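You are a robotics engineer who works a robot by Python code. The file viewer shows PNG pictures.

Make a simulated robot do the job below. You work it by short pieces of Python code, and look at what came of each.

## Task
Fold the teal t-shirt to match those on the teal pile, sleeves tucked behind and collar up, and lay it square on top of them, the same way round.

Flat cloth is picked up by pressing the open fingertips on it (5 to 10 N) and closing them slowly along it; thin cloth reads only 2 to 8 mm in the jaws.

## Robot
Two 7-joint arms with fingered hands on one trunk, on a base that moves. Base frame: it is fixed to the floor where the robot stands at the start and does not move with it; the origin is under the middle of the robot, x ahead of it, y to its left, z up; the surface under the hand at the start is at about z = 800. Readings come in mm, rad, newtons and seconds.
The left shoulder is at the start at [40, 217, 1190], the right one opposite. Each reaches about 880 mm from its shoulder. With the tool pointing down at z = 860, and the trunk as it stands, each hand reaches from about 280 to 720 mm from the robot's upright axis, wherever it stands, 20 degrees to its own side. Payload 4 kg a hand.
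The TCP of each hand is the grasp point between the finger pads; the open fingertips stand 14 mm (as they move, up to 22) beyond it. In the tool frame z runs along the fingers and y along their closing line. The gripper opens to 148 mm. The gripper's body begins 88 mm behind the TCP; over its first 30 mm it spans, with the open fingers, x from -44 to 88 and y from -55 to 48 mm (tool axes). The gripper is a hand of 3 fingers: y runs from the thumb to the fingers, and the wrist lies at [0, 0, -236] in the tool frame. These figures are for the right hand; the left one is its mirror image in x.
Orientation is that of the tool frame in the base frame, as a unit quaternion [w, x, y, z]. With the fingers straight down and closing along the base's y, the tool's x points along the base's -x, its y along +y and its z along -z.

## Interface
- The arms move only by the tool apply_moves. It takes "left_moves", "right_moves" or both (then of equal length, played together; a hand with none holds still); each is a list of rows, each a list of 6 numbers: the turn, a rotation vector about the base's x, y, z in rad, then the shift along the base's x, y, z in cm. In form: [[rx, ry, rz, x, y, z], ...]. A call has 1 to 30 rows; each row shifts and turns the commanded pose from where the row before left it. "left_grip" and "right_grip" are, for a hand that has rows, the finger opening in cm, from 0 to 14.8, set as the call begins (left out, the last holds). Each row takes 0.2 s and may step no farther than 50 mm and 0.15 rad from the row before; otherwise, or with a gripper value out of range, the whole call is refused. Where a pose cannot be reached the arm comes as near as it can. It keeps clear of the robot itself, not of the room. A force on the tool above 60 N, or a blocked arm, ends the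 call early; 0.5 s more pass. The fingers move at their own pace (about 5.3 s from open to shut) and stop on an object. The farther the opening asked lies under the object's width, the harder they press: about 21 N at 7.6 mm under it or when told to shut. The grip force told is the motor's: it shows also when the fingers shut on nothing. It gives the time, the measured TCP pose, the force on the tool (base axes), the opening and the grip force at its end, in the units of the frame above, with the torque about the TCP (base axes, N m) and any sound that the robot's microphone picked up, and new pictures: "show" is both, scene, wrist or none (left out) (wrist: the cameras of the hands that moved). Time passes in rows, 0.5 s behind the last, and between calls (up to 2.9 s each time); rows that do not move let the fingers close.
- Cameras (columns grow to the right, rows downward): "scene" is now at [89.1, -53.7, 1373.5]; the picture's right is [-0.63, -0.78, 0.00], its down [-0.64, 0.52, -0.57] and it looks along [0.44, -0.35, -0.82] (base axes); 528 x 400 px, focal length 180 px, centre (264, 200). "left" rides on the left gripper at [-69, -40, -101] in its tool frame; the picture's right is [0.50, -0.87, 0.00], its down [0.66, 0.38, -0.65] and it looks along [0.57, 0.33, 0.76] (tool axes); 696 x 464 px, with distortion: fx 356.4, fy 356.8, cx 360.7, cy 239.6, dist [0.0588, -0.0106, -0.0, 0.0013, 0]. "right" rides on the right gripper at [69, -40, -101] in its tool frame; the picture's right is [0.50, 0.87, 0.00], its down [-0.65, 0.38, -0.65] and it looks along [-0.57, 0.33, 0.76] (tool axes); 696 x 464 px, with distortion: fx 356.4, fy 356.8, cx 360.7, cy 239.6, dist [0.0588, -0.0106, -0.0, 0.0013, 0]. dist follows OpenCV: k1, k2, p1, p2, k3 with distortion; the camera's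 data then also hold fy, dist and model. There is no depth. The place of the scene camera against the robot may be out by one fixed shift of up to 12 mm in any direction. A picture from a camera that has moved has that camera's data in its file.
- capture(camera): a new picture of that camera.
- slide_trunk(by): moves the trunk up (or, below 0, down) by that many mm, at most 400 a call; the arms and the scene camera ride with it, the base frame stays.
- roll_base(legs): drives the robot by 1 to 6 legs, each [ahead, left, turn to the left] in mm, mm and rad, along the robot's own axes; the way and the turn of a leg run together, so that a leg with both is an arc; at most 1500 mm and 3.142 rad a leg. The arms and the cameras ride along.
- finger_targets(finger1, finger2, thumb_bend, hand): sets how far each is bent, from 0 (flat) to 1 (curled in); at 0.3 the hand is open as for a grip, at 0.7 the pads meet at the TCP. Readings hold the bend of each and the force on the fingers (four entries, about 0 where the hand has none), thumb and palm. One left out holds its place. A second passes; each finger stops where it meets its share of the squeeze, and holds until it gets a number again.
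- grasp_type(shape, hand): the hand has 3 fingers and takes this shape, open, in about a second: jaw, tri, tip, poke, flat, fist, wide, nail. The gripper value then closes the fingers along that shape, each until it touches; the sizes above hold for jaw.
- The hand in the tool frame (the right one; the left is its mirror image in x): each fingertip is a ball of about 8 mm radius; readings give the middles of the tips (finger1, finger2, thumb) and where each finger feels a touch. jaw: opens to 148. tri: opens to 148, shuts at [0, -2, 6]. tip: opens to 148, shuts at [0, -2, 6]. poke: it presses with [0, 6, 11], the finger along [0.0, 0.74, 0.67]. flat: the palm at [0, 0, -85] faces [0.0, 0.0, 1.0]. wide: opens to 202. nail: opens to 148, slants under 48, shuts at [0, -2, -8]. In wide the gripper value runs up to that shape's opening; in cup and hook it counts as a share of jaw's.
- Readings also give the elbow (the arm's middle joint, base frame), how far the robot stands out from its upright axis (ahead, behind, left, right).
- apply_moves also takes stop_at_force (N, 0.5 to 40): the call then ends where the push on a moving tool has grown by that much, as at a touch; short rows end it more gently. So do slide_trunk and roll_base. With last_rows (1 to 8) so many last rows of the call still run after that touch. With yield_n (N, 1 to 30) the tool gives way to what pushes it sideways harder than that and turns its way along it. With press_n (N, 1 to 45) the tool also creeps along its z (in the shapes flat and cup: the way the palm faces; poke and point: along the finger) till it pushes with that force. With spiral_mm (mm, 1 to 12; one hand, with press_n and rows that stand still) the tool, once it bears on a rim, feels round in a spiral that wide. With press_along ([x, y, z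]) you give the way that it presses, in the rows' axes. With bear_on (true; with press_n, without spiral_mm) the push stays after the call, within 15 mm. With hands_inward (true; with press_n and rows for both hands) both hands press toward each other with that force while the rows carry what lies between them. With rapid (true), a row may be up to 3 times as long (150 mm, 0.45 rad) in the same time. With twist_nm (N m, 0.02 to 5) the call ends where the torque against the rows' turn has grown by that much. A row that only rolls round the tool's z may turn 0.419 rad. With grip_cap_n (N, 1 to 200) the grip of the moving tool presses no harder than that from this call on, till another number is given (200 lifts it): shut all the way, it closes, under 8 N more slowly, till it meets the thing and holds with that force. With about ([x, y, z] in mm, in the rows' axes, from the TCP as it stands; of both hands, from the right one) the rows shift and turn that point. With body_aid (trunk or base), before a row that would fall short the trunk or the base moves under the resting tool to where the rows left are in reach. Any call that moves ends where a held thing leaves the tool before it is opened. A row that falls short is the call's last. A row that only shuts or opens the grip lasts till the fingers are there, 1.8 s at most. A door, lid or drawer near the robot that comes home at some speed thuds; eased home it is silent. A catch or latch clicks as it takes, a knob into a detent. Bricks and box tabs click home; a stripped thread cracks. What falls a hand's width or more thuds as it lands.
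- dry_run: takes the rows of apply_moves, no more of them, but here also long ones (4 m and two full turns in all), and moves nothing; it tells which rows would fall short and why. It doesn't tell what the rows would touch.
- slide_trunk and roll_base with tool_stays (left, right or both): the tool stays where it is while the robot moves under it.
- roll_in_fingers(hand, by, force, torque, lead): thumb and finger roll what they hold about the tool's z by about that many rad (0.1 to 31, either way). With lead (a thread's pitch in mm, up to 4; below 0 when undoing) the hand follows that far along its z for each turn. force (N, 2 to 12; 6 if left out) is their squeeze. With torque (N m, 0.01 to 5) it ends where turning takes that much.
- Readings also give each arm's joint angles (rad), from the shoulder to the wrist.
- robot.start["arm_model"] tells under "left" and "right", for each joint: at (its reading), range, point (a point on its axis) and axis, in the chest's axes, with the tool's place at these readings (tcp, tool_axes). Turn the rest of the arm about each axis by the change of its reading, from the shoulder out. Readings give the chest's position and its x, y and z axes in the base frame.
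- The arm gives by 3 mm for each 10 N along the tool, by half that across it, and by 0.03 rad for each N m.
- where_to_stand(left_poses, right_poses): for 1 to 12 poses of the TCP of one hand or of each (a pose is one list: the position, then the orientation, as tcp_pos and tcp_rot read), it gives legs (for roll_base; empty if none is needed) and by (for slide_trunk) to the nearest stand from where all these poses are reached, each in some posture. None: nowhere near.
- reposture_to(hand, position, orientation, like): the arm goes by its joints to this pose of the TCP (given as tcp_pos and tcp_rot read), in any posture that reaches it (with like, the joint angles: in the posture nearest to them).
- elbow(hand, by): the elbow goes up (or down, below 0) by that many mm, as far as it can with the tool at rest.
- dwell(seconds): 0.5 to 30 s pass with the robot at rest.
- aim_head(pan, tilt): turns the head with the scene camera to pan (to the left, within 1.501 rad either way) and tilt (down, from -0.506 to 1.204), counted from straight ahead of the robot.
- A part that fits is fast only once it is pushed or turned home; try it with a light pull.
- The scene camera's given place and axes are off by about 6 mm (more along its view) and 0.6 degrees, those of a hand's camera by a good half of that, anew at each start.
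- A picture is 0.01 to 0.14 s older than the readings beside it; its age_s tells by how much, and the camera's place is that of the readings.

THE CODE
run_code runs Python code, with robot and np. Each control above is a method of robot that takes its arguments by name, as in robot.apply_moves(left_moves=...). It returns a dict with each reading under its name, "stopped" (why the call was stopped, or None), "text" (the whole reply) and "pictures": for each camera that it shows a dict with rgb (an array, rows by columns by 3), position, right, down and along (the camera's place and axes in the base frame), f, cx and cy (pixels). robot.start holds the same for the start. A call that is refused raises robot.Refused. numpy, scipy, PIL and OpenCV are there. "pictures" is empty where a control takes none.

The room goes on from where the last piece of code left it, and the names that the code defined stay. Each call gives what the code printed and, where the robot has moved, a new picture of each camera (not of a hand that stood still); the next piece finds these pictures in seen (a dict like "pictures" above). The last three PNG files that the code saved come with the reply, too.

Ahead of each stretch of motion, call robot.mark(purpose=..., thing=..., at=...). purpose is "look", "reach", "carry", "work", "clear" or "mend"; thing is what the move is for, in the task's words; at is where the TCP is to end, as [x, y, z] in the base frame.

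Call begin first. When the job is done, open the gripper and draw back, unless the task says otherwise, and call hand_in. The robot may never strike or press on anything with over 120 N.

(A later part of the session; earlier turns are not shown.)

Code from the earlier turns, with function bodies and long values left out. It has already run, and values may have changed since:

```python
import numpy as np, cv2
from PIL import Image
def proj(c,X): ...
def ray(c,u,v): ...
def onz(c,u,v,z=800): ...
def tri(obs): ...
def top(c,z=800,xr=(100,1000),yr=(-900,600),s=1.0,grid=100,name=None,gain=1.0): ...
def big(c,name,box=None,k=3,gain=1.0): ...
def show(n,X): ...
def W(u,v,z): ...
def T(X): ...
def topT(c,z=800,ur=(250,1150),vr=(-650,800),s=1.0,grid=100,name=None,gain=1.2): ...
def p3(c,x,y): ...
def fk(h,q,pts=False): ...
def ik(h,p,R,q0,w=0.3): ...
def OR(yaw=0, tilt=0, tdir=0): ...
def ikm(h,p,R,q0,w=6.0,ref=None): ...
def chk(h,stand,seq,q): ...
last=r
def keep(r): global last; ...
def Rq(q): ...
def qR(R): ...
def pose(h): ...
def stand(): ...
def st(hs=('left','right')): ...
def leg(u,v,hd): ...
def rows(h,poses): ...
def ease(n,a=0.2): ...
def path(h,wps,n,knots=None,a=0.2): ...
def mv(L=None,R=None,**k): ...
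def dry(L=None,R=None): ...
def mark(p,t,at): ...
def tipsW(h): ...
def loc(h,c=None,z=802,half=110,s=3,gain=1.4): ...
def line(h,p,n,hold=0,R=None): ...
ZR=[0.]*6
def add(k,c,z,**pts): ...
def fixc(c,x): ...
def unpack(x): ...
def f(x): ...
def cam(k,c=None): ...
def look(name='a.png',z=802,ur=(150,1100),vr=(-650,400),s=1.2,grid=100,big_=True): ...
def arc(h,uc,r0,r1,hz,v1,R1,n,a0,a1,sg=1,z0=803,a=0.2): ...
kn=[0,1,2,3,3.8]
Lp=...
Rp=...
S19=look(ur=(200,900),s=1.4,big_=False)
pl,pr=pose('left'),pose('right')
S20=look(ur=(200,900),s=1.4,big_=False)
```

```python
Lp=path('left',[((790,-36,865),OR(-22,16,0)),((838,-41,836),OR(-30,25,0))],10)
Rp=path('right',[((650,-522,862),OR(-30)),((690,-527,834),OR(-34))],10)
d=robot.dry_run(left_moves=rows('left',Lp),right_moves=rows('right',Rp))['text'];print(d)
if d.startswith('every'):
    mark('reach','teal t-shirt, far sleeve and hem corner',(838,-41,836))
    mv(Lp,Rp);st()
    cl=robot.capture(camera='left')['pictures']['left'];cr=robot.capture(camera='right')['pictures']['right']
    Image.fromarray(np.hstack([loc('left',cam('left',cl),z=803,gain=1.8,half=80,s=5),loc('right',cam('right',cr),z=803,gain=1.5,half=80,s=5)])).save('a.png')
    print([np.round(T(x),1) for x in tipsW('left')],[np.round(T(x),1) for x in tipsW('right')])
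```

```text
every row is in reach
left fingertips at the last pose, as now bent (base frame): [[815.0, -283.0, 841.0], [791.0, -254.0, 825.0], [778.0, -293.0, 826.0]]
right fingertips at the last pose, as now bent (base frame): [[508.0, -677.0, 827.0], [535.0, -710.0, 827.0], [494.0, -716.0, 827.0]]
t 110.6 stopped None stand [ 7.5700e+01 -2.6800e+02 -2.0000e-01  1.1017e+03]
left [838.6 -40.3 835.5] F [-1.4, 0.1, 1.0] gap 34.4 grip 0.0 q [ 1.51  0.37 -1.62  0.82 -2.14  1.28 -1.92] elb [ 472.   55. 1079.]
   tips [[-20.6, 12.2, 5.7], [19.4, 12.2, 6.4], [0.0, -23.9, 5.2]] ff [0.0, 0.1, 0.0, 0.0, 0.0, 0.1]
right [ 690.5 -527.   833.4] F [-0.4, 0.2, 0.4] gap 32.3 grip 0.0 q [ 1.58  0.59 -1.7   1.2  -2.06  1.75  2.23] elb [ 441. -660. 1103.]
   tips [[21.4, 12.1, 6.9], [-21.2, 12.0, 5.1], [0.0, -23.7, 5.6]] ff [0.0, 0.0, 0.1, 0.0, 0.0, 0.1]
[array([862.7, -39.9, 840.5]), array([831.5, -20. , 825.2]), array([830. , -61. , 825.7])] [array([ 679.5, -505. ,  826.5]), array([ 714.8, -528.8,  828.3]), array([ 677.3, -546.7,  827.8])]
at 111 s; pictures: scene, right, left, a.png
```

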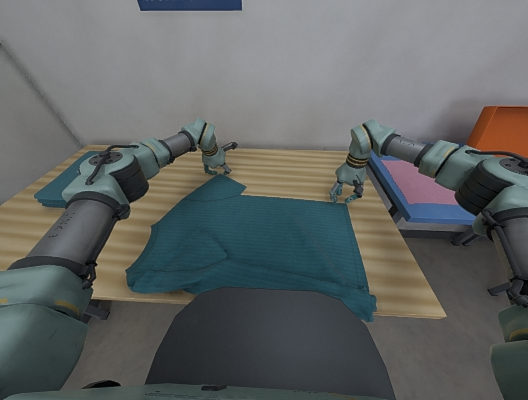

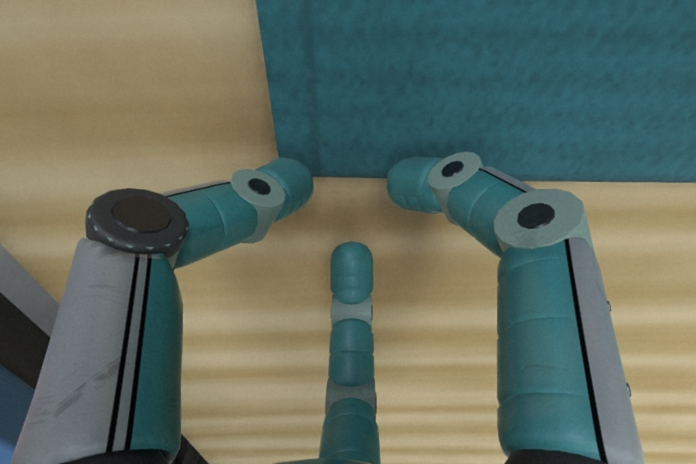

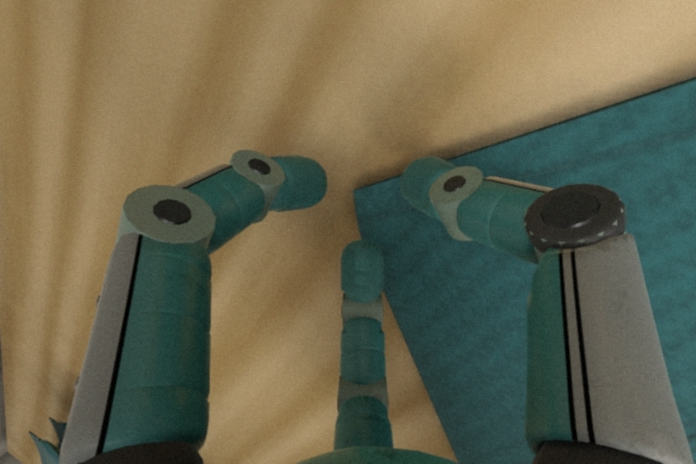

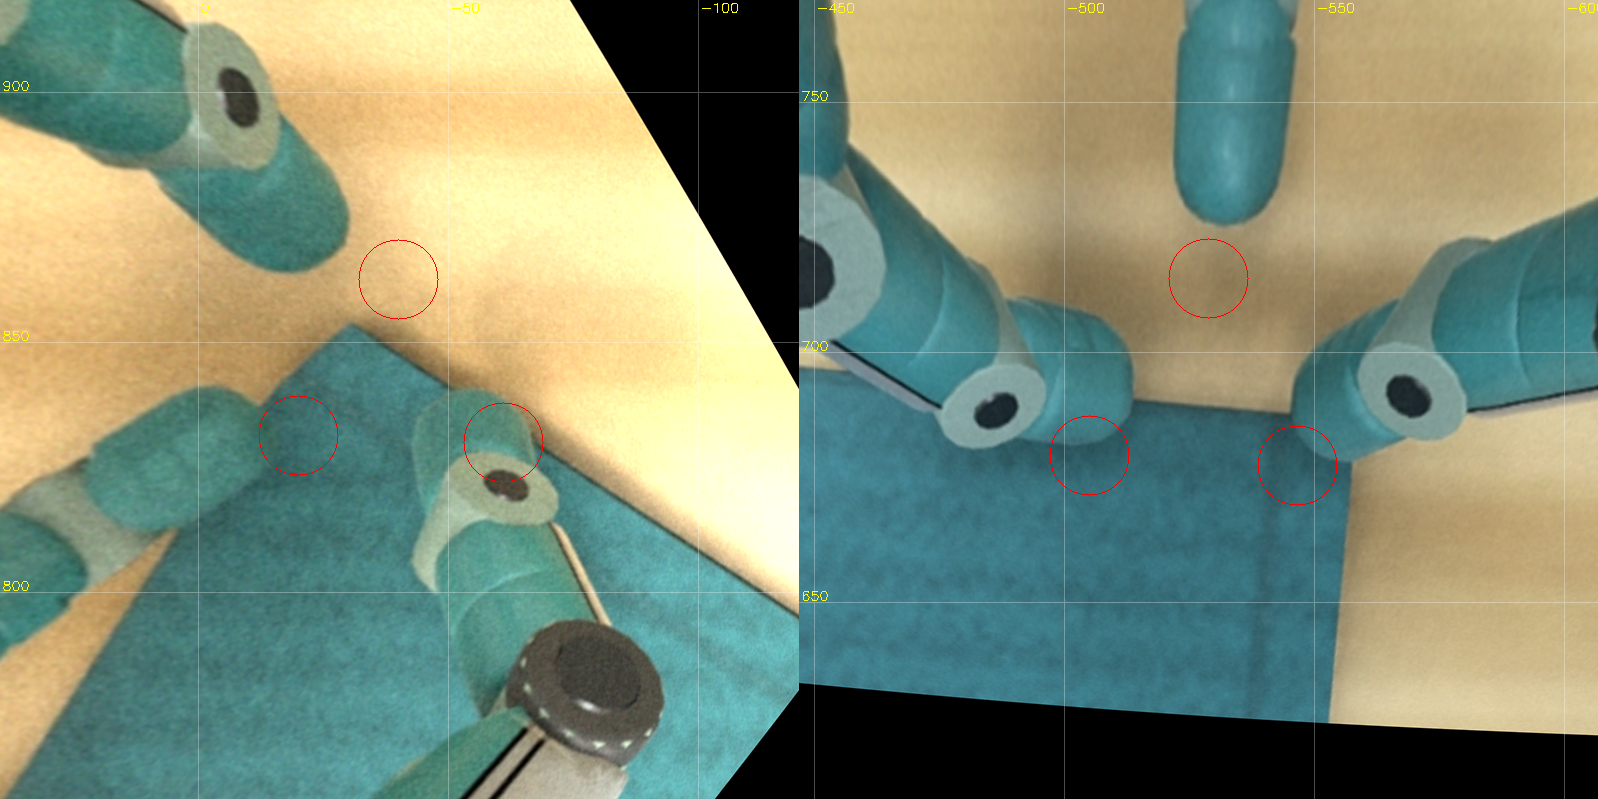

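```python
mark('reach','teal t-shirt, far sleeve and hem corner',(834,-39,820))
mv(L=line('left',(834,-39,827),3,5),R=line('right',(690,-527,823),3,5),press_n=7,press_along=[0,0,-1]);st()
ok=min(last['left_contact_force'][2],last['right_contact_force'][2])>4
if ok:
    mark('work','teal t-shirt, pinch far sleeve and hem corner',(834,-39,817))
    keep(robot.apply_moves(left_moves=[[0,0,0,0,0,-0.055]]*6+[ZR],right_moves=[ZR]*7,left_grip=0,right_grip=0));st()
```

```text
t 112.8 stopped None stand [ 7.5700e+01 -2.6800e+02 -2.0000e-01  1.1018e+03]
left [833.2 -38.7 821.4] F [-1.6, 0.7, 8.1] gap 32.5 grip 0.0 q [ 1.48  0.38 -1.62  0.84 -2.14  1.25 -1.92] elb [ 470.   59. 1070.]
   tips [[-20.6, 12.2, 5.7], [19.4, 12.2, 6.4], [-0.3, -22.7, 5.3]] ff [0.0, 0.0, 0.0, 0.1, 0.0, 0.0]
right [ 690.  -526.6  815.6] F [-0.5, -0.4, 8.2] gap 31.2 grip 0.1 q [ 1.55  0.58 -1.7   1.18 -2.06  1.72  2.24] elb [ 442. -658. 1091.]
   tips [[21.4, 12.1, 6.9], [-21.2, 12.0, 5.1], [0.0, -23.7, 5.6]] ff [0.0, 0.1, 0.0, 0.1, 0.0, 0.0]
t 116.8 stopped None stand [ 7.5700e+01 -2.6800e+02 -2.0000e-01  1.1018e+03]
left [833.3 -39.4 818.6] F [-2.4, -0.2, 7.9] gap 0.0 grip 20.5 q [ 1.48  0.38 -1.62  0.84 -2.14  1.24 -1.91] elb [ 470.   59. 1069.]
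   tips [[-2.7, 1.2, 5.9], [5.9, 5.8, 7.3], [0.1, -8.3, 6.1]] ff [0.1, 0.0, 0.0, 0.0, 0.0, 0.1]
right [ 690.1 -527.4  814.4] F [-0.1, -0.4, 4.5] gap 0.3 grip 21.0 q [ 1.54  0.58 -1.7   1.19 -2.06  1.71  2.24] elb [ 441. -659. 1091.]
   tips [[7.7, 0.0, 3.8], [-1.0, 3.7, 5.3], [0.0, -7.6, 5.2]] ff [0.1, 0.1, 0.0, 0.1, 0.1, 0.0]
at 117 s; pictures: scene, right, left
```

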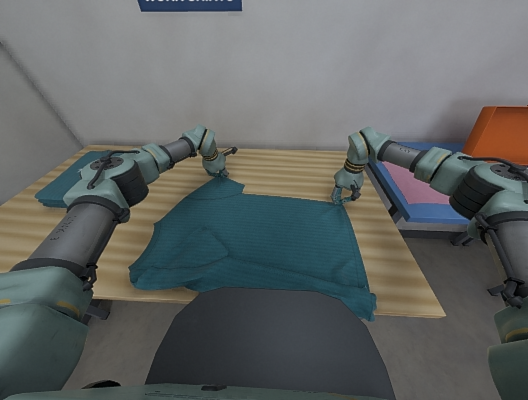

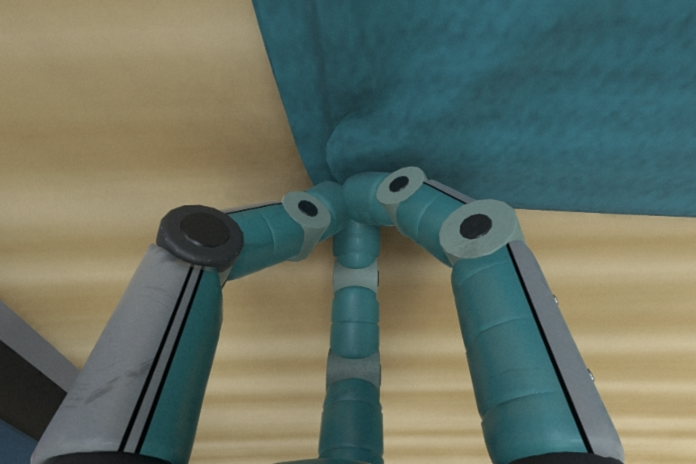

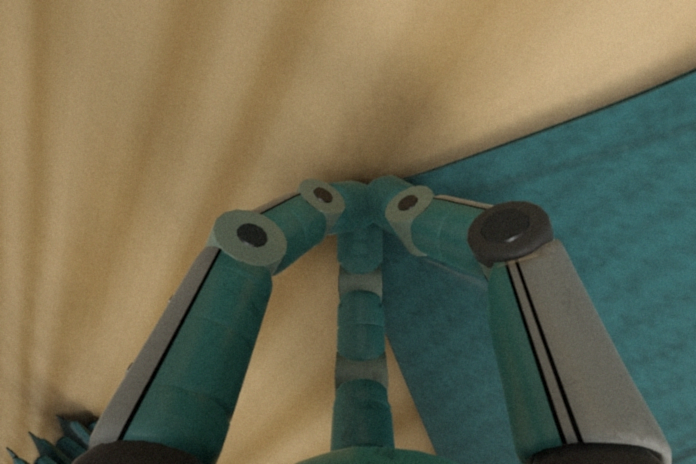

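```python
mark('work','teal t-shirt, straighten hem end',(722,-526,838))
mv(L=path('left',[((833,-39,830),None),((832,-38,842),None)],6),R=path('right',[((696,-527,828),None),((722,-526,838),OR(-30))],6));st()
S22=look(ur=(200,900),s=1.4,big_=False)
```

```text
t 118.7 stopped None stand [ 7.5700e+01 -2.6800e+02 -2.0000e-01  1.1017e+03]
left [831.9 -37.3 837. ] F [-1.4, -0.2, 0.6] gap 0.0 grip 21.1 q [ 1.52  0.4  -1.63  0.89 -2.14  1.28 -1.9 ] elb [ 469.   66. 1082.]
   tips [[-3.1, 0.6, 4.9], [5.9, 5.8, 7.3], [0.2, -8.9, 5.9]] ff [0.0, 0.0, 0.0, 0.1, 0.0, 0.0]
right [ 721.5 -525.6  835.5] F [-0.1, -0.4, 0.2] gap 1.0 grip 2.7 q [ 1.59  0.48 -1.72  0.97 -2.03  1.76  2.04] elb [ 458. -626. 1104.]
   tips [[9.1, 0.8, 5.3], [-3.2, 4.5, 5.7], [0.0, -8.1, 4.5]] ff [0.0, 0.0, 0.0, 0.1, 0.1, 0.1]
at 119 s; pictures: scene, right, left, a.png
```

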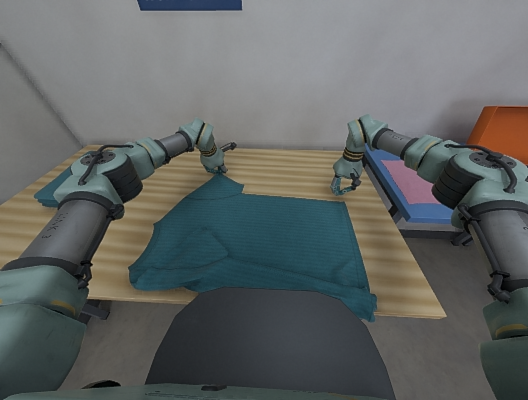

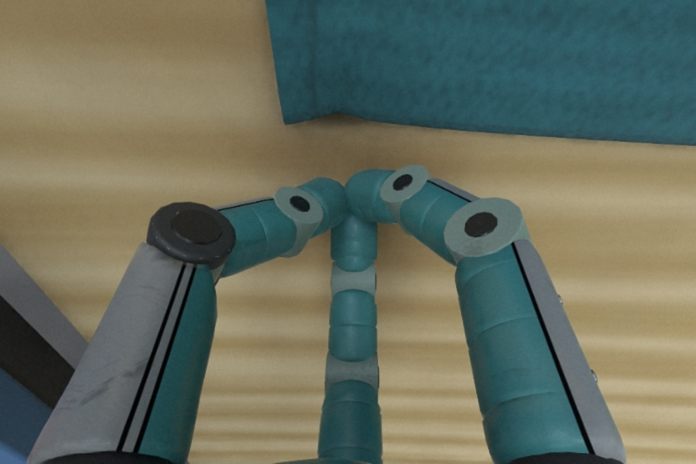

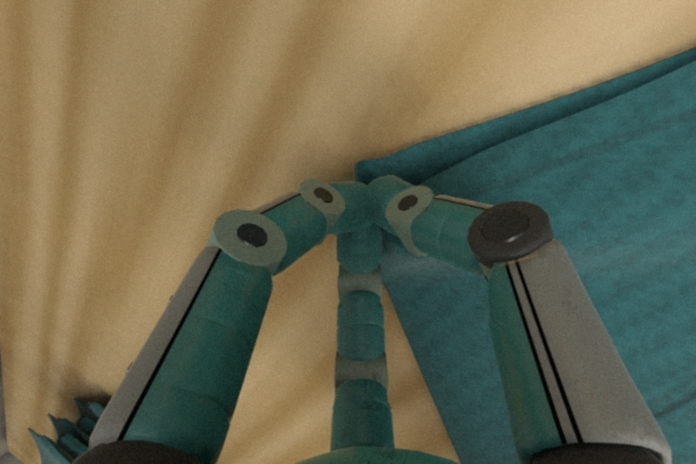

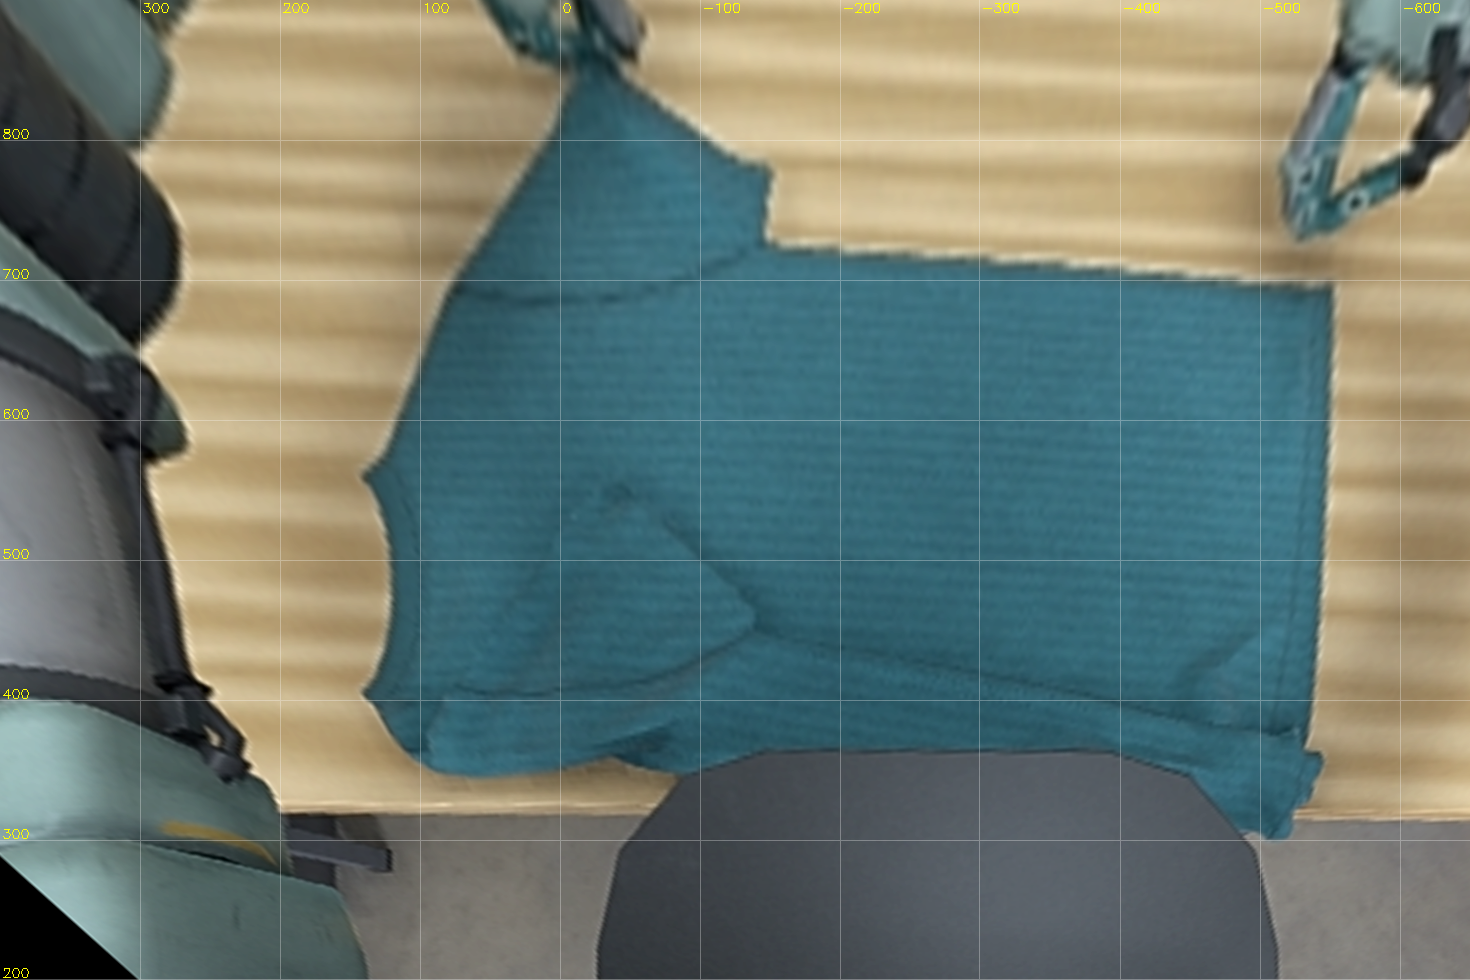

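```python
cr=robot.capture(camera='right')['pictures']['right']
print(T(onz(cam('right',cr),285,125,803)),T(onz(cam('right',cr),600,141,803)))
co=T(onz(cam('right',cr),285,125,803))
tg=(co[0]-12,co[1]+31)
mark('mend','teal t-shirt, pinch far hem corner',(*tg,816))
mv(R=path('right',[((tg[0]+4,tg[1],836),OR(-34)),((*tg,823),None)],7),right_grip=3.6)
keep(robot.apply_moves(right_moves=[ZR]*5,press_n=7));st(['right'])
cA=robot.capture(camera='right')['pictures']['right'];Image.fromarray(loc('right',cam('right',cA),z=803,gain=1.5,half=80,s=5)).save('a.png')
keep(robot.apply_moves(right_moves=[ZR]*8,right_grip=0,press_n=7));st(['right'])
```

```text
[ 698.42692261 -552.61313638  803.        ] [ 706.7987688  -429.64051743  803.        ]
t 126.2 stopped None stand [ 7.5800e+01 -2.6810e+02 -2.0000e-01  1.1018e+03]
right [ 686.6 -521.1  815.3] F [-2.2, -0.5, 9.2] gap 35.8 grip 0.1 q [ 1.55  0.58 -1.7   1.21 -2.07  1.72  2.26] elb [ 441. -659. 1091.]
   tips [[22.1, 12.1, 5.8], [-22.1, 13.1, 6.4], [-0.1, -25.8, 6.8]] ff [0.0, 0.0, 0.0, 0.0, 0.0, 0.0]
t 130.4 stopped None stand [ 7.5700e+01 -2.6800e+02 -2.0000e-01  1.1018e+03]
right [ 686.7 -520.7  815.2] F [-0.2, -0.2, 7.1] gap 3.0 grip 20.4 q [ 1.55  0.59 -1.69  1.22 -2.07  1.72  2.27] elb [ 441. -660. 1091.]
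   tips [[8.2, 6.3, 4.7], [-6.2, 6.9, 7.1], [-0.3, -7.9, 5.0]] ff [0.0, 0.0, 0.0, 0.1, 0.0, 0.0]
at 131 s; pictures: scene, right, a.png
```

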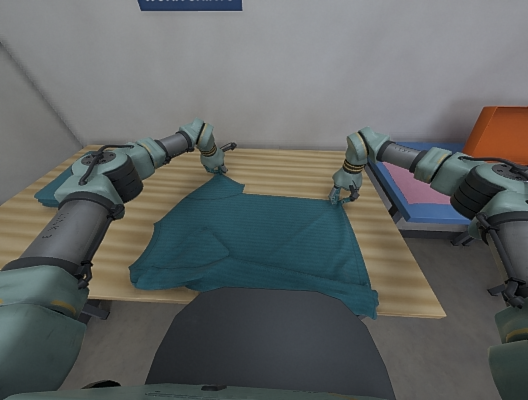

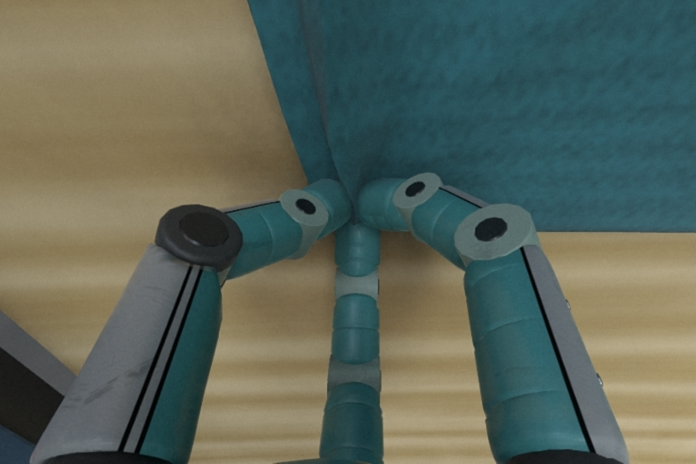

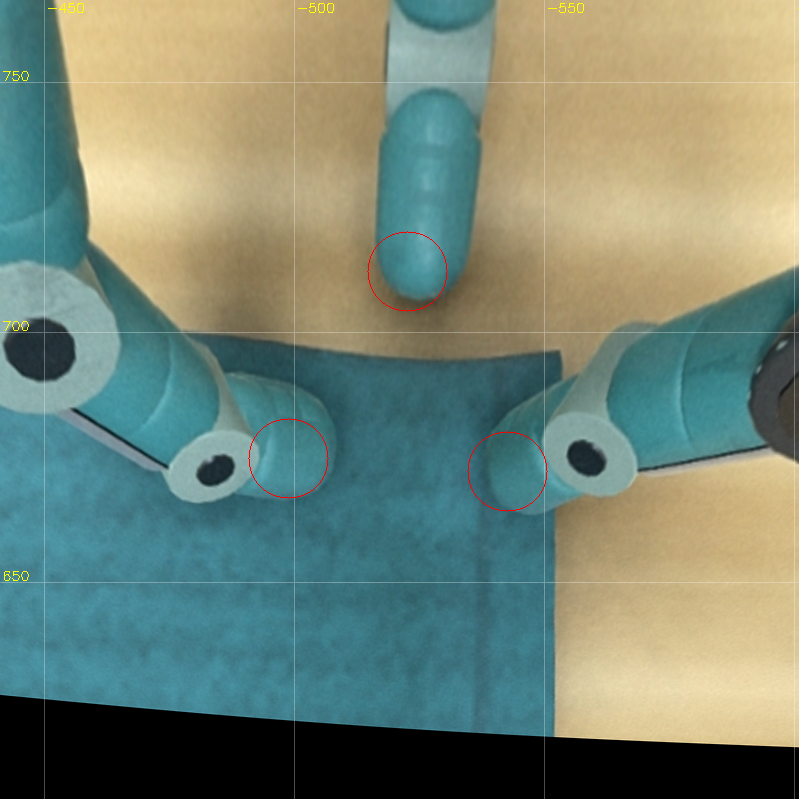

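```python
mark('work','teal t-shirt, straighten hem end',(712,-521,836))
mv(R=path('right',[((691,-521,827),None),((712,-521,836),OR(-30))],6));st()
S22=look(ur=(200,900),s=1.4,big_=False)
```

```text
t 132.8 stopped None stand [ 7.5700e+01 -2.6800e+02 -2.0000e-01  1.1017e+03]
left [831.9 -37.3 837.3] F [-1.1, 0.1, 0.8] gap 0.0 grip 21.6 q [ 1.52  0.4  -1.63  0.89 -2.14  1.28 -1.9 ] elb [ 469.   66. 1082.]
   tips [[-3.1, 0.6, 4.9], [5.9, 5.8, 7.3], [0.2, -8.9, 5.9]] ff [0.0, 0.0, 0.0, 0.1, 0.0, 0.0]
right [ 711.8 -521.8  831.9] F [-0.6, 0.6, -0.2] gap 3.0 grip 20.7 q [ 1.58  0.52 -1.71  1.05 -2.03  1.75  2.08] elb [ 453. -635. 1101.]
   tips [[8.2, 6.3, 4.7], [-6.2, 6.9, 7.1], [-0.3, -7.9, 5.0]] ff [0.0, 0.0, 0.1, 0.0, 0.1, 0.0]
at 133 s; pictures: scene, right, a.png
```

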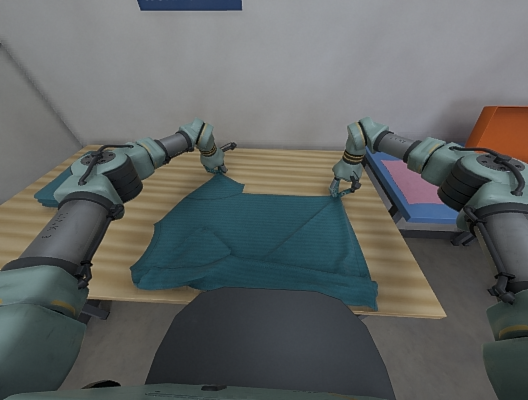

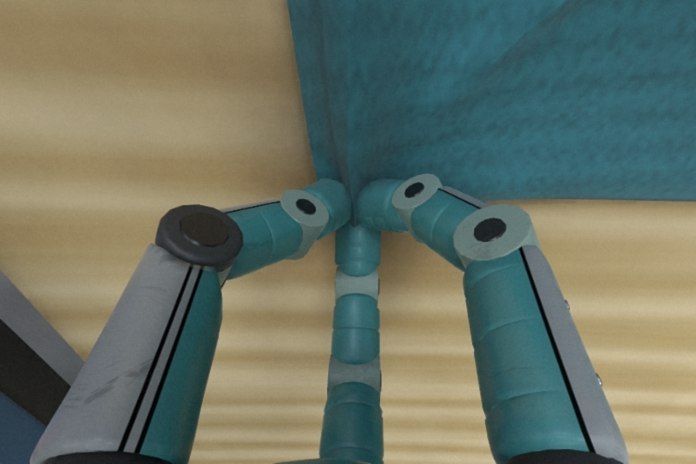

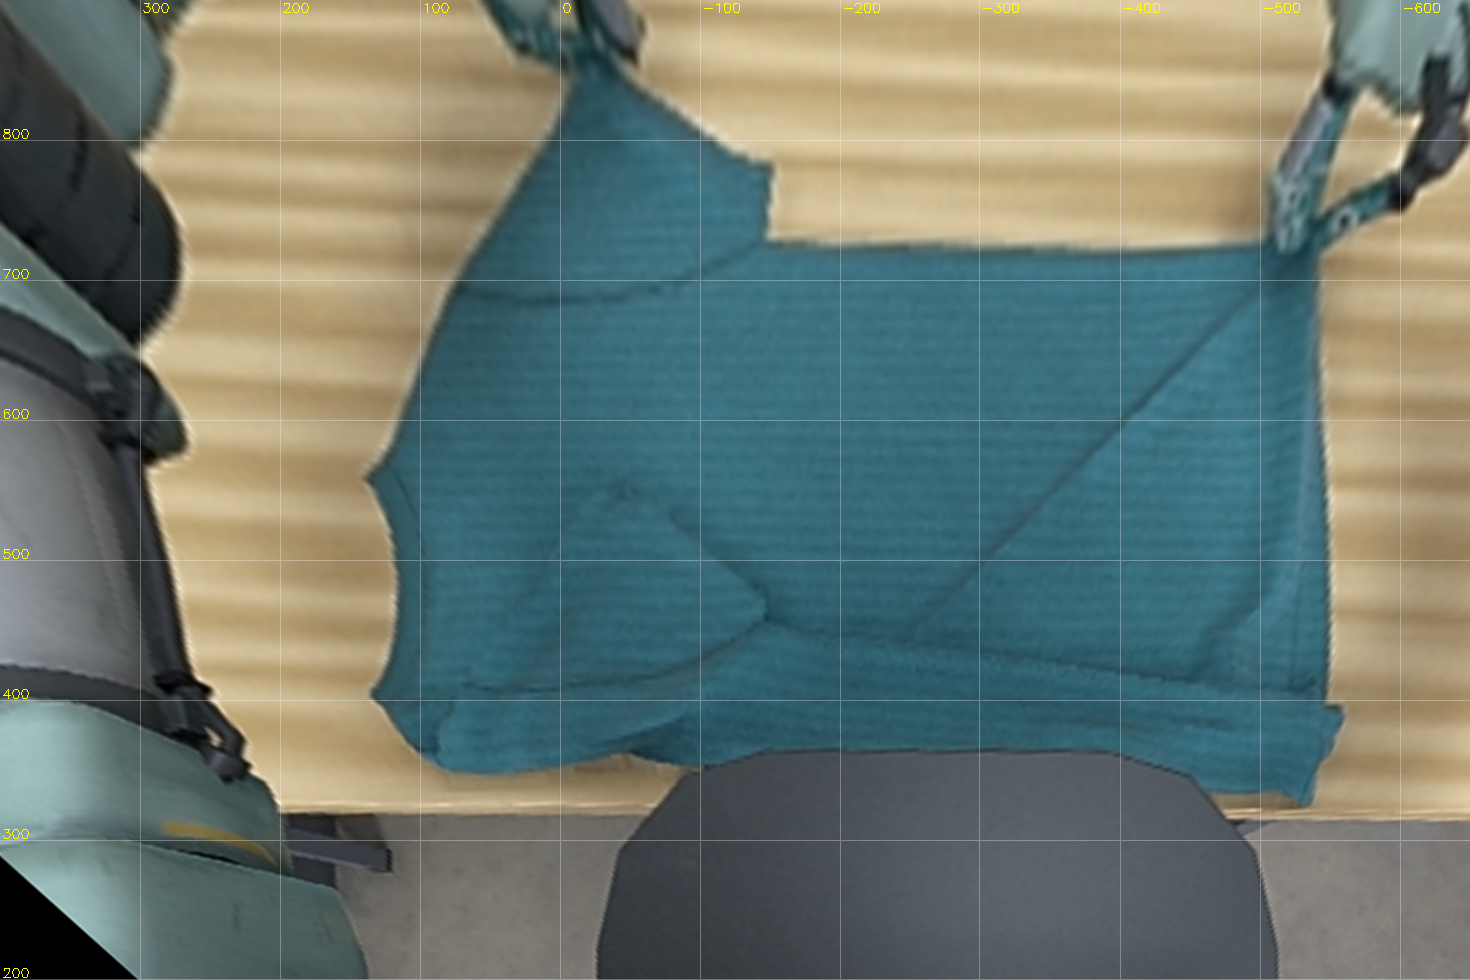

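```python
kn=[0,1,2,3,4,4.8]
Lp=path('left',[((785,-30,925),OR(-30,25,0)),((705,-26,982),None),((615,-25,994),None),((525,-25,940),None),((476,-25,848),OR(-30,27,0))],20,knots=kn)
Rp=path('right',[((690,-521,862),OR(-30,7,0)),((650,-521,888),OR(-30,15,0)),((608,-521,892),OR(-30,23,0)),((566,-521,870),OR(-30,31,0)),((544,-521,840),OR(-30,35,0))],20,knots=kn)
d=robot.dry_run(left_moves=rows('left',Lp),right_moves=rows('right',Rp))['text'];print(d)
if d.startswith('every'):
    mark('work','teal t-shirt, fold far side and sleeve',(476,-25,848))
    mv(Lp,Rp);st()
    S23=look(ur=(200,900),s=1.4)
```

```text
left hand would fall short: row 18, 19 (row 18: joint 4 at its end (1 is at the shoulder); short by 19.0 mm and 0.017 rad; the last pose is in reach with the trunk moved by 100.0 mm; with body_aid the robot looks for a place from which the rows are in reach)
right hand would fall short: row 20 (row 20: joint 5, 7 at its end (1 is at the shoulder); short by 5.0 mm and 0.017 rad; another posture of the arm reaches the last pose; with body_aid the robot looks for a place from which the rows are in reach)
left fingertips at the last pose, as now bent (base frame): [[454.0, -161.0, 845.0], [453.0, -152.0, 841.0], [446.0, -166.0, 841.0]]
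right fingertips at the last pose, as now bent (base frame): [[376.0, -645.0, 834.0], [385.0, -654.0, 839.0], [371.0, -661.0, 834.0]]
at 137 s; pictures: scene
```

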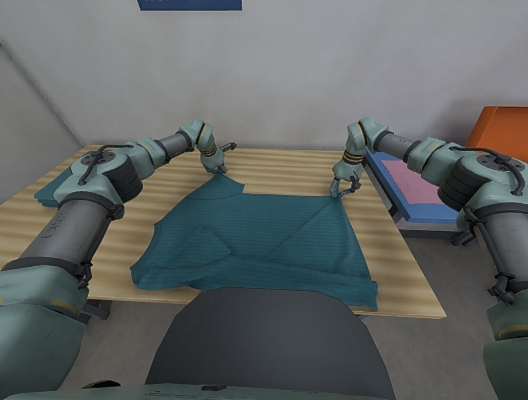

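```python
mark('work','teal t-shirt, fold far side and sleeve',(476,-25,848))
mv(path('left',[((790,-30,920),OR(-30,25,0)),((730,-26,970),OR(-30,27,0))],9),path('right',[((700,-521,850),OR(-28,5,0)),((680,-521,870),OR(-25,12,0))],9))
keep(robot.roll_base(legs=[leg(6,-268,0)]));st()
kn=[0,1,2,2.8]
Lp=path('left',[((590,-25,984),OR(-30,30,0)),((520,-25,930),OR(-30,33,0)),((476,-25,848),OR(-30,35,0))],13,knots=kn)
Rp=path('right',[((590,-521,878),OR(-22,22,0)),((562,-521,864),OR(-20,30,0)),((544,-521,840),OR(-18,35,0))],13,knots=kn)
d=robot.dry_run(left_moves=rows('left',Lp),right_moves=rows('right',Rp))['text'];print(d)
if d.startswith('every'):
    mv(Lp,Rp);st()
    S23=look(ur=(200,900),s=1.4)
```

```text
t 141.3 stopped None stand [ 1.0500e+01 -2.6380e+02  2.0000e-01  1.1017e+03]
left [658.9 -23.6 969.9] F [-1.3, 0.1, 0.7] gap 0.0 grip 21.3 q [ 1.8   0.7  -1.68  1.57 -2.22  1.55 -1.65] elb [ 340.  165. 1168.]
   tips [[-3.1, 0.6, 4.9], [5.9, 5.3, 5.5], [0.2, -8.9, 5.9]] ff [0.0, 0.0, 0.0, 0.0, 0.1, 0.0]
right [ 610.9 -518.7  869.9] F [0.0, 0.6, -0.6] gap 2.9 grip 21.3 q [ 1.63  0.73 -1.66  1.54 -2.17  1.64  2.35] elb [ 344. -701. 1117.]
   tips [[8.0, 7.3, 5.3], [-6.2, 6.9, 7.1], [-0.3, -7.9, 5.0]] ff [0.1, 0.0, 0.0, 0.0, 0.0, 0.0]
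every row is in reach
left fingertips at the last pose, as now bent (base frame): [[455.0, -161.0, 846.0], [453.0, -153.0, 841.0], [447.0, -167.0, 840.0]]
right fingertips at the last pose, as now bent (base frame): [[374.0, -645.0, 833.0], [385.0, -653.0, 839.0], [372.0, -662.0, 835.0]]
t 145.7 stopped None stand [ 1.040e+01 -2.637e+02  2.000e-01  1.102e+03]
left [477.2 -24.6 848.2] F [-1.0, 0.3, 1.2] gap 0.0 grip 20.7 q [ 1.62  0.98 -1.89  2.42 -2.86  1.6  -0.98] elb [ 276.  239. 1105.]
   tips [[-3.1, 0.6, 4.9], [5.9, 5.3, 5.5], [0.2, -8.9, 5.9]] ff [0.0, 0.1, 0.0, 0.0, 0.0, 0.1]
right [ 543.1 -521.3  840.5] F [0.4, 1.4, 0.0] gap 2.9 grip 20.8 q [ 1.47  0.98 -1.68  2.17 -2.76  1.49  2.8 ] elb [ 278. -768. 1076.]
   tips [[6.4, 7.5, 4.8], [-6.2, 6.9, 7.1], [-0.2, -7.2, 4.9]] ff [0.1, 0.0, 0.0, 0.0, 0.0, 0.0]
at 146 s; pictures: scene, right, left, a.png, s.png
```

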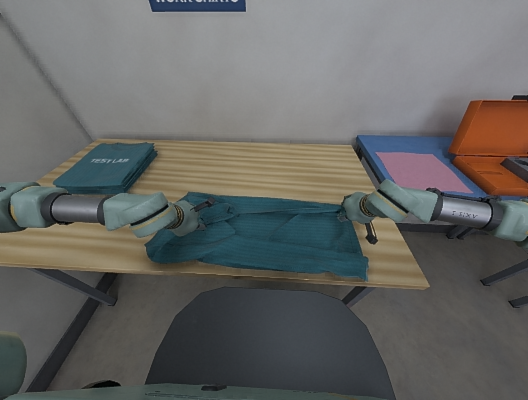

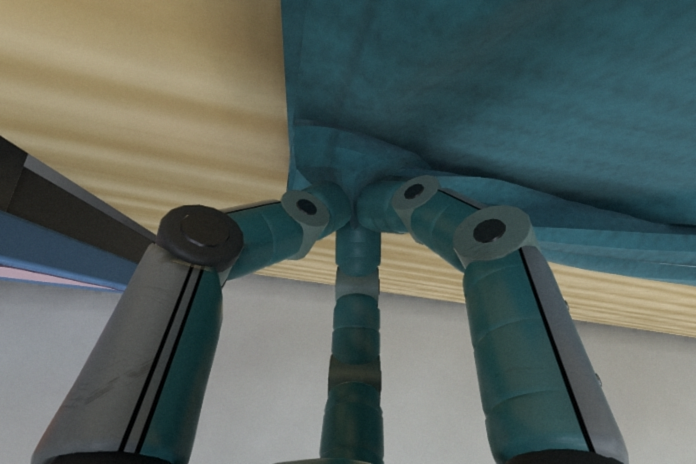

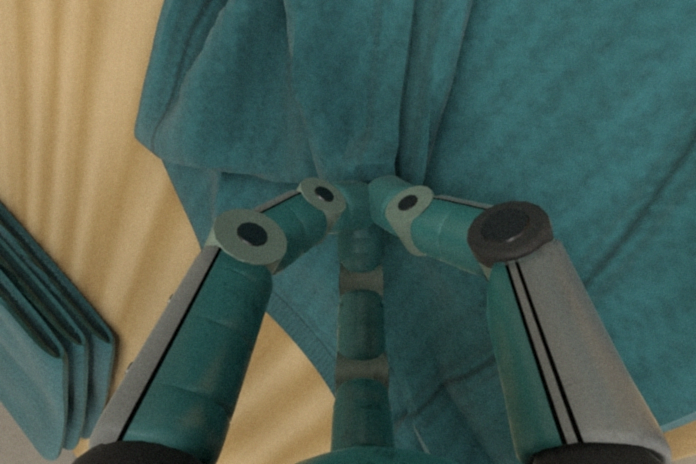

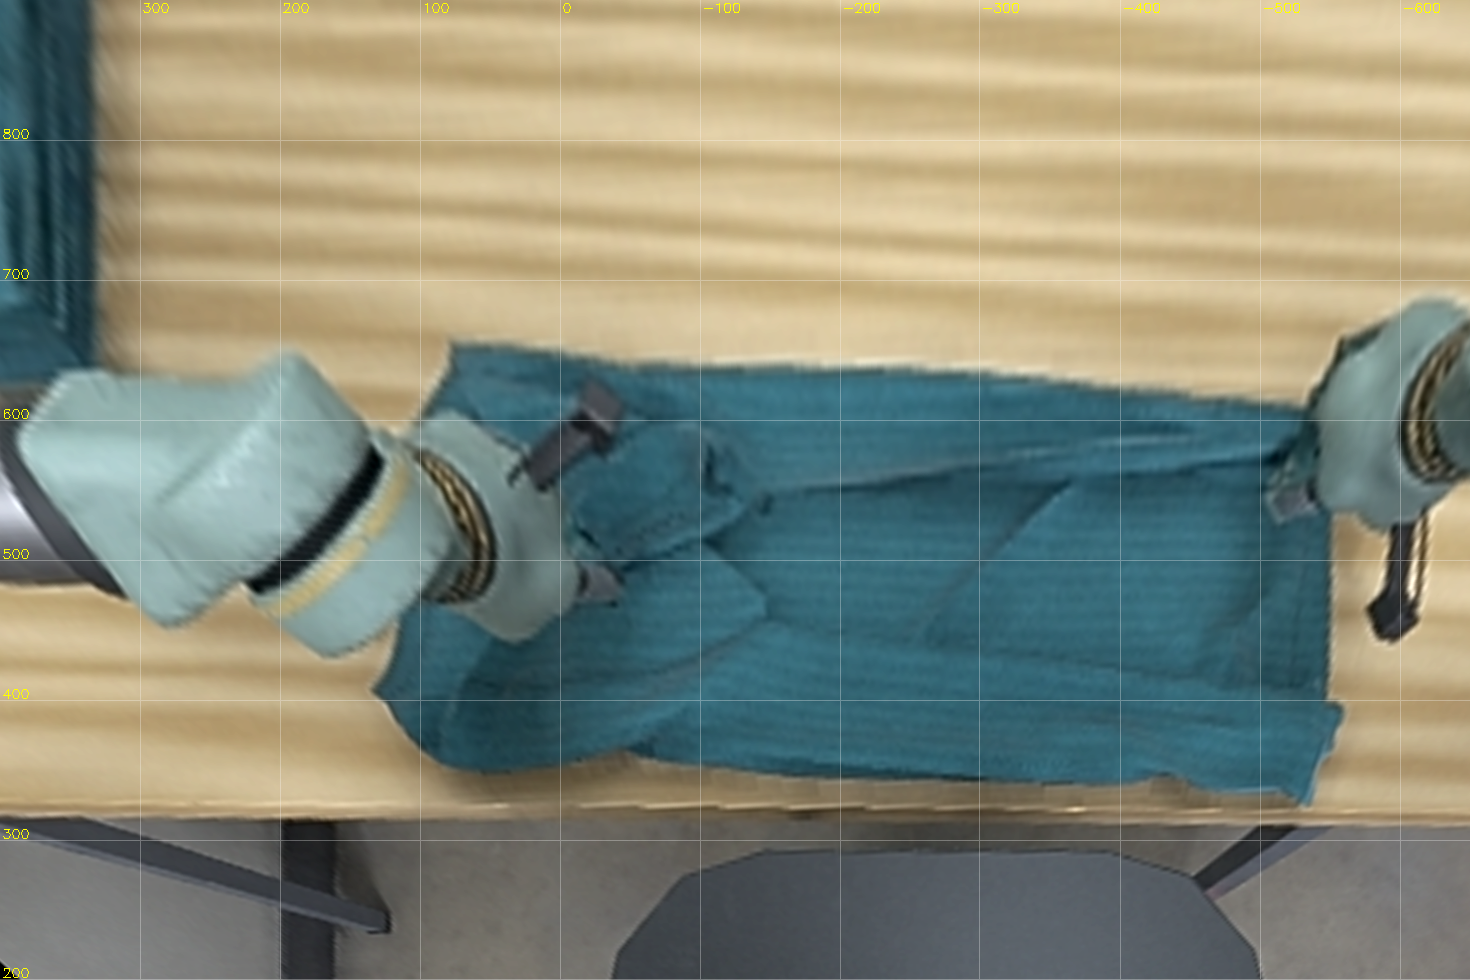

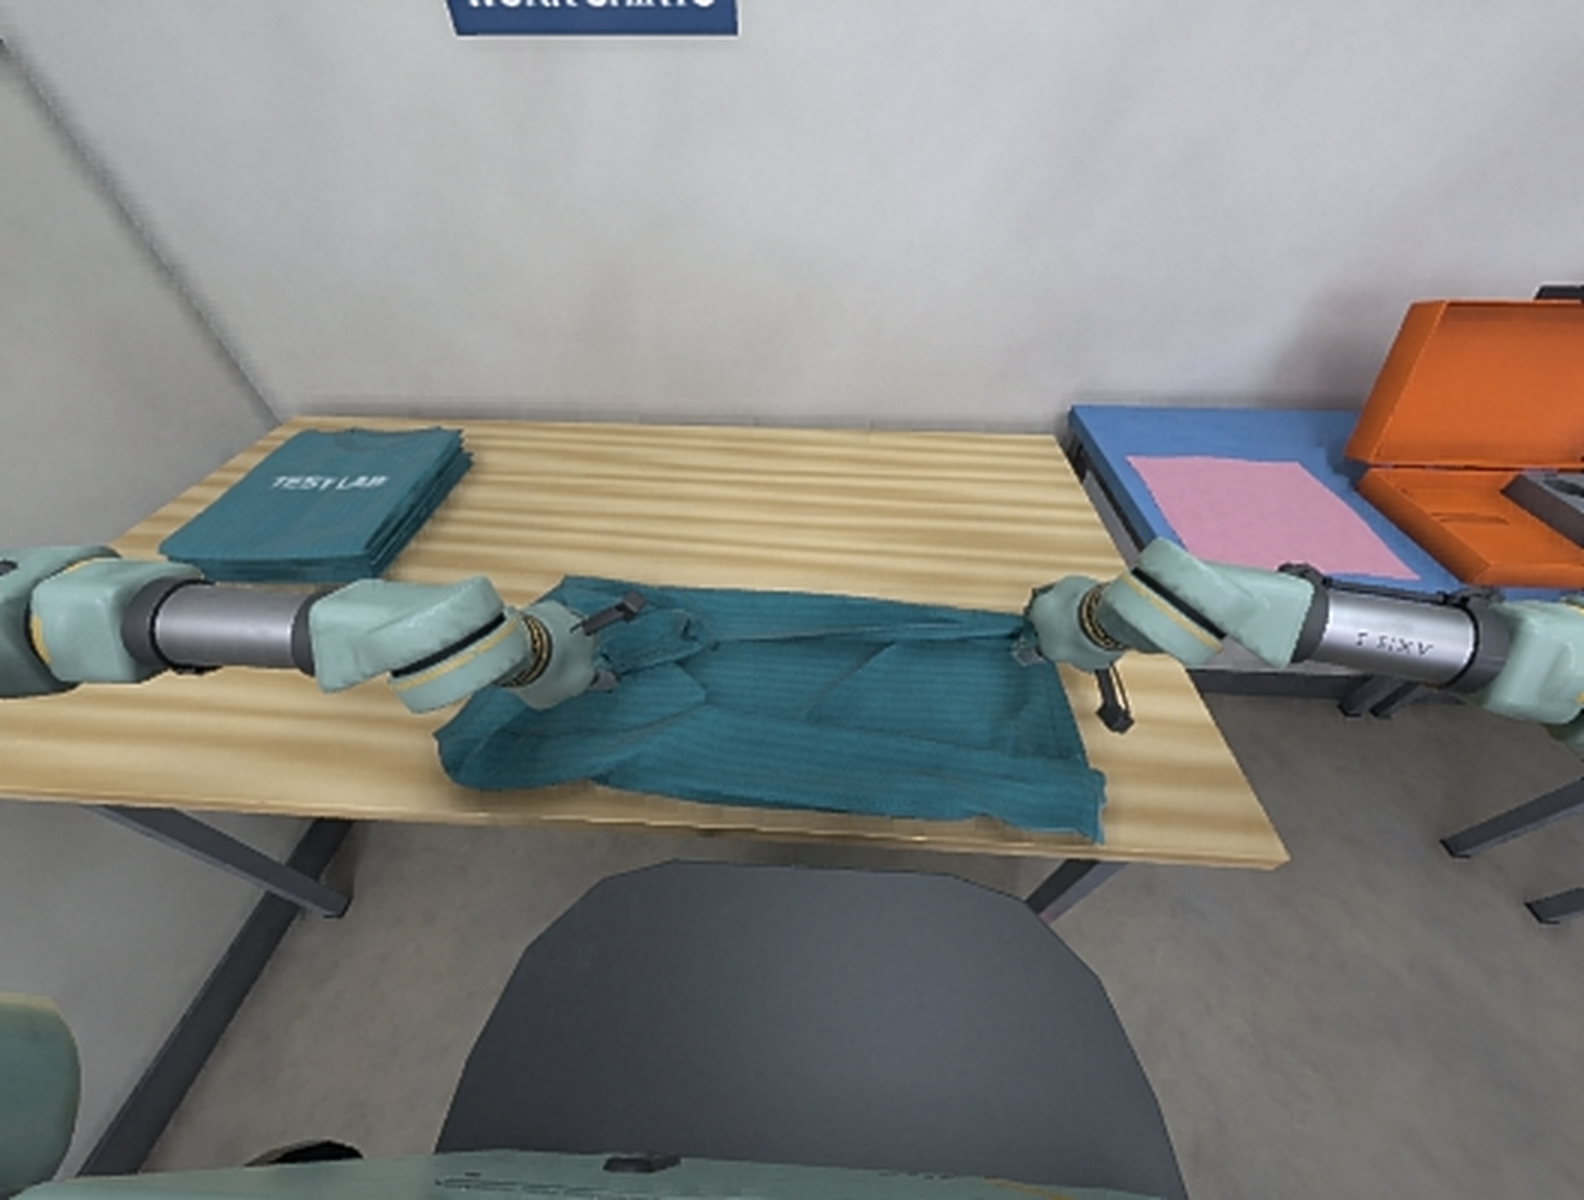

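```python
Lp=path('left',[((438,-27,843),OR(-30,20,0))],6)
Rp=path('right',[((544,-521,842),OR(-18,35,0))],6)
d=robot.dry_run(left_moves=rows('left',Lp))['text'];print(d)
if d.startswith('every'):
    mark('work','teal t-shirt, fold far side and sleeve',(438,-27,843))
    mv(Lp);st()
    S24=look(ur=(200,900),s=1.4,z=808,big_=False);big(S24,'c.png',box=(130,170,390,300),k=6,gain=1.7)
    cl=robot.capture(camera='left')['pictures']['left'];topT(cam('left',cl),z=810,ur=(330,680),vr=(-200,200),s=3,grid=50,gain=2,name='b.png')
```

```text
every row is in reach
left fingertips at the last pose, as now bent (base frame): [[416.0, -152.0, 839.0], [413.0, -143.0, 836.0], [407.0, -157.0, 836.0]]
t 147.9 stopped None stand [ 1.040e+01 -2.637e+02  2.000e-01  1.102e+03]
left [437.6 -27.4 843.2] F [-0.8, 0.1, 0.4] gap 0.0 grip 2.5 q [ 1.67  0.97 -1.84  2.38 -2.51  1.61 -1.1 ] elb [ 278.  238. 1117.]
   tips [[-4.3, 1.2, 5.5], [5.9, 3.6, 5.9], [0.2, -8.9, 5.9]] ff [0.0, 0.0, 0.0, 0.1, 0.0, 0.1]
right [ 543.1 -521.2  840.5] F [0.4, 1.6, 0.1] gap 2.9 grip 20.6 q [ 1.47  0.98 -1.68  2.17 -2.76  1.49  2.8 ] elb [ 278. -768. 1076.]
   tips [[6.4, 7.5, 4.8], [-6.2, 6.9, 7.1], [-0.2, -7.2, 4.9]] ff [0.0, 0.0, 0.0, 0.1, 0.0, 0.0]
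at 148 s; pictures: scene, left, a.png, c.png, b.png
```

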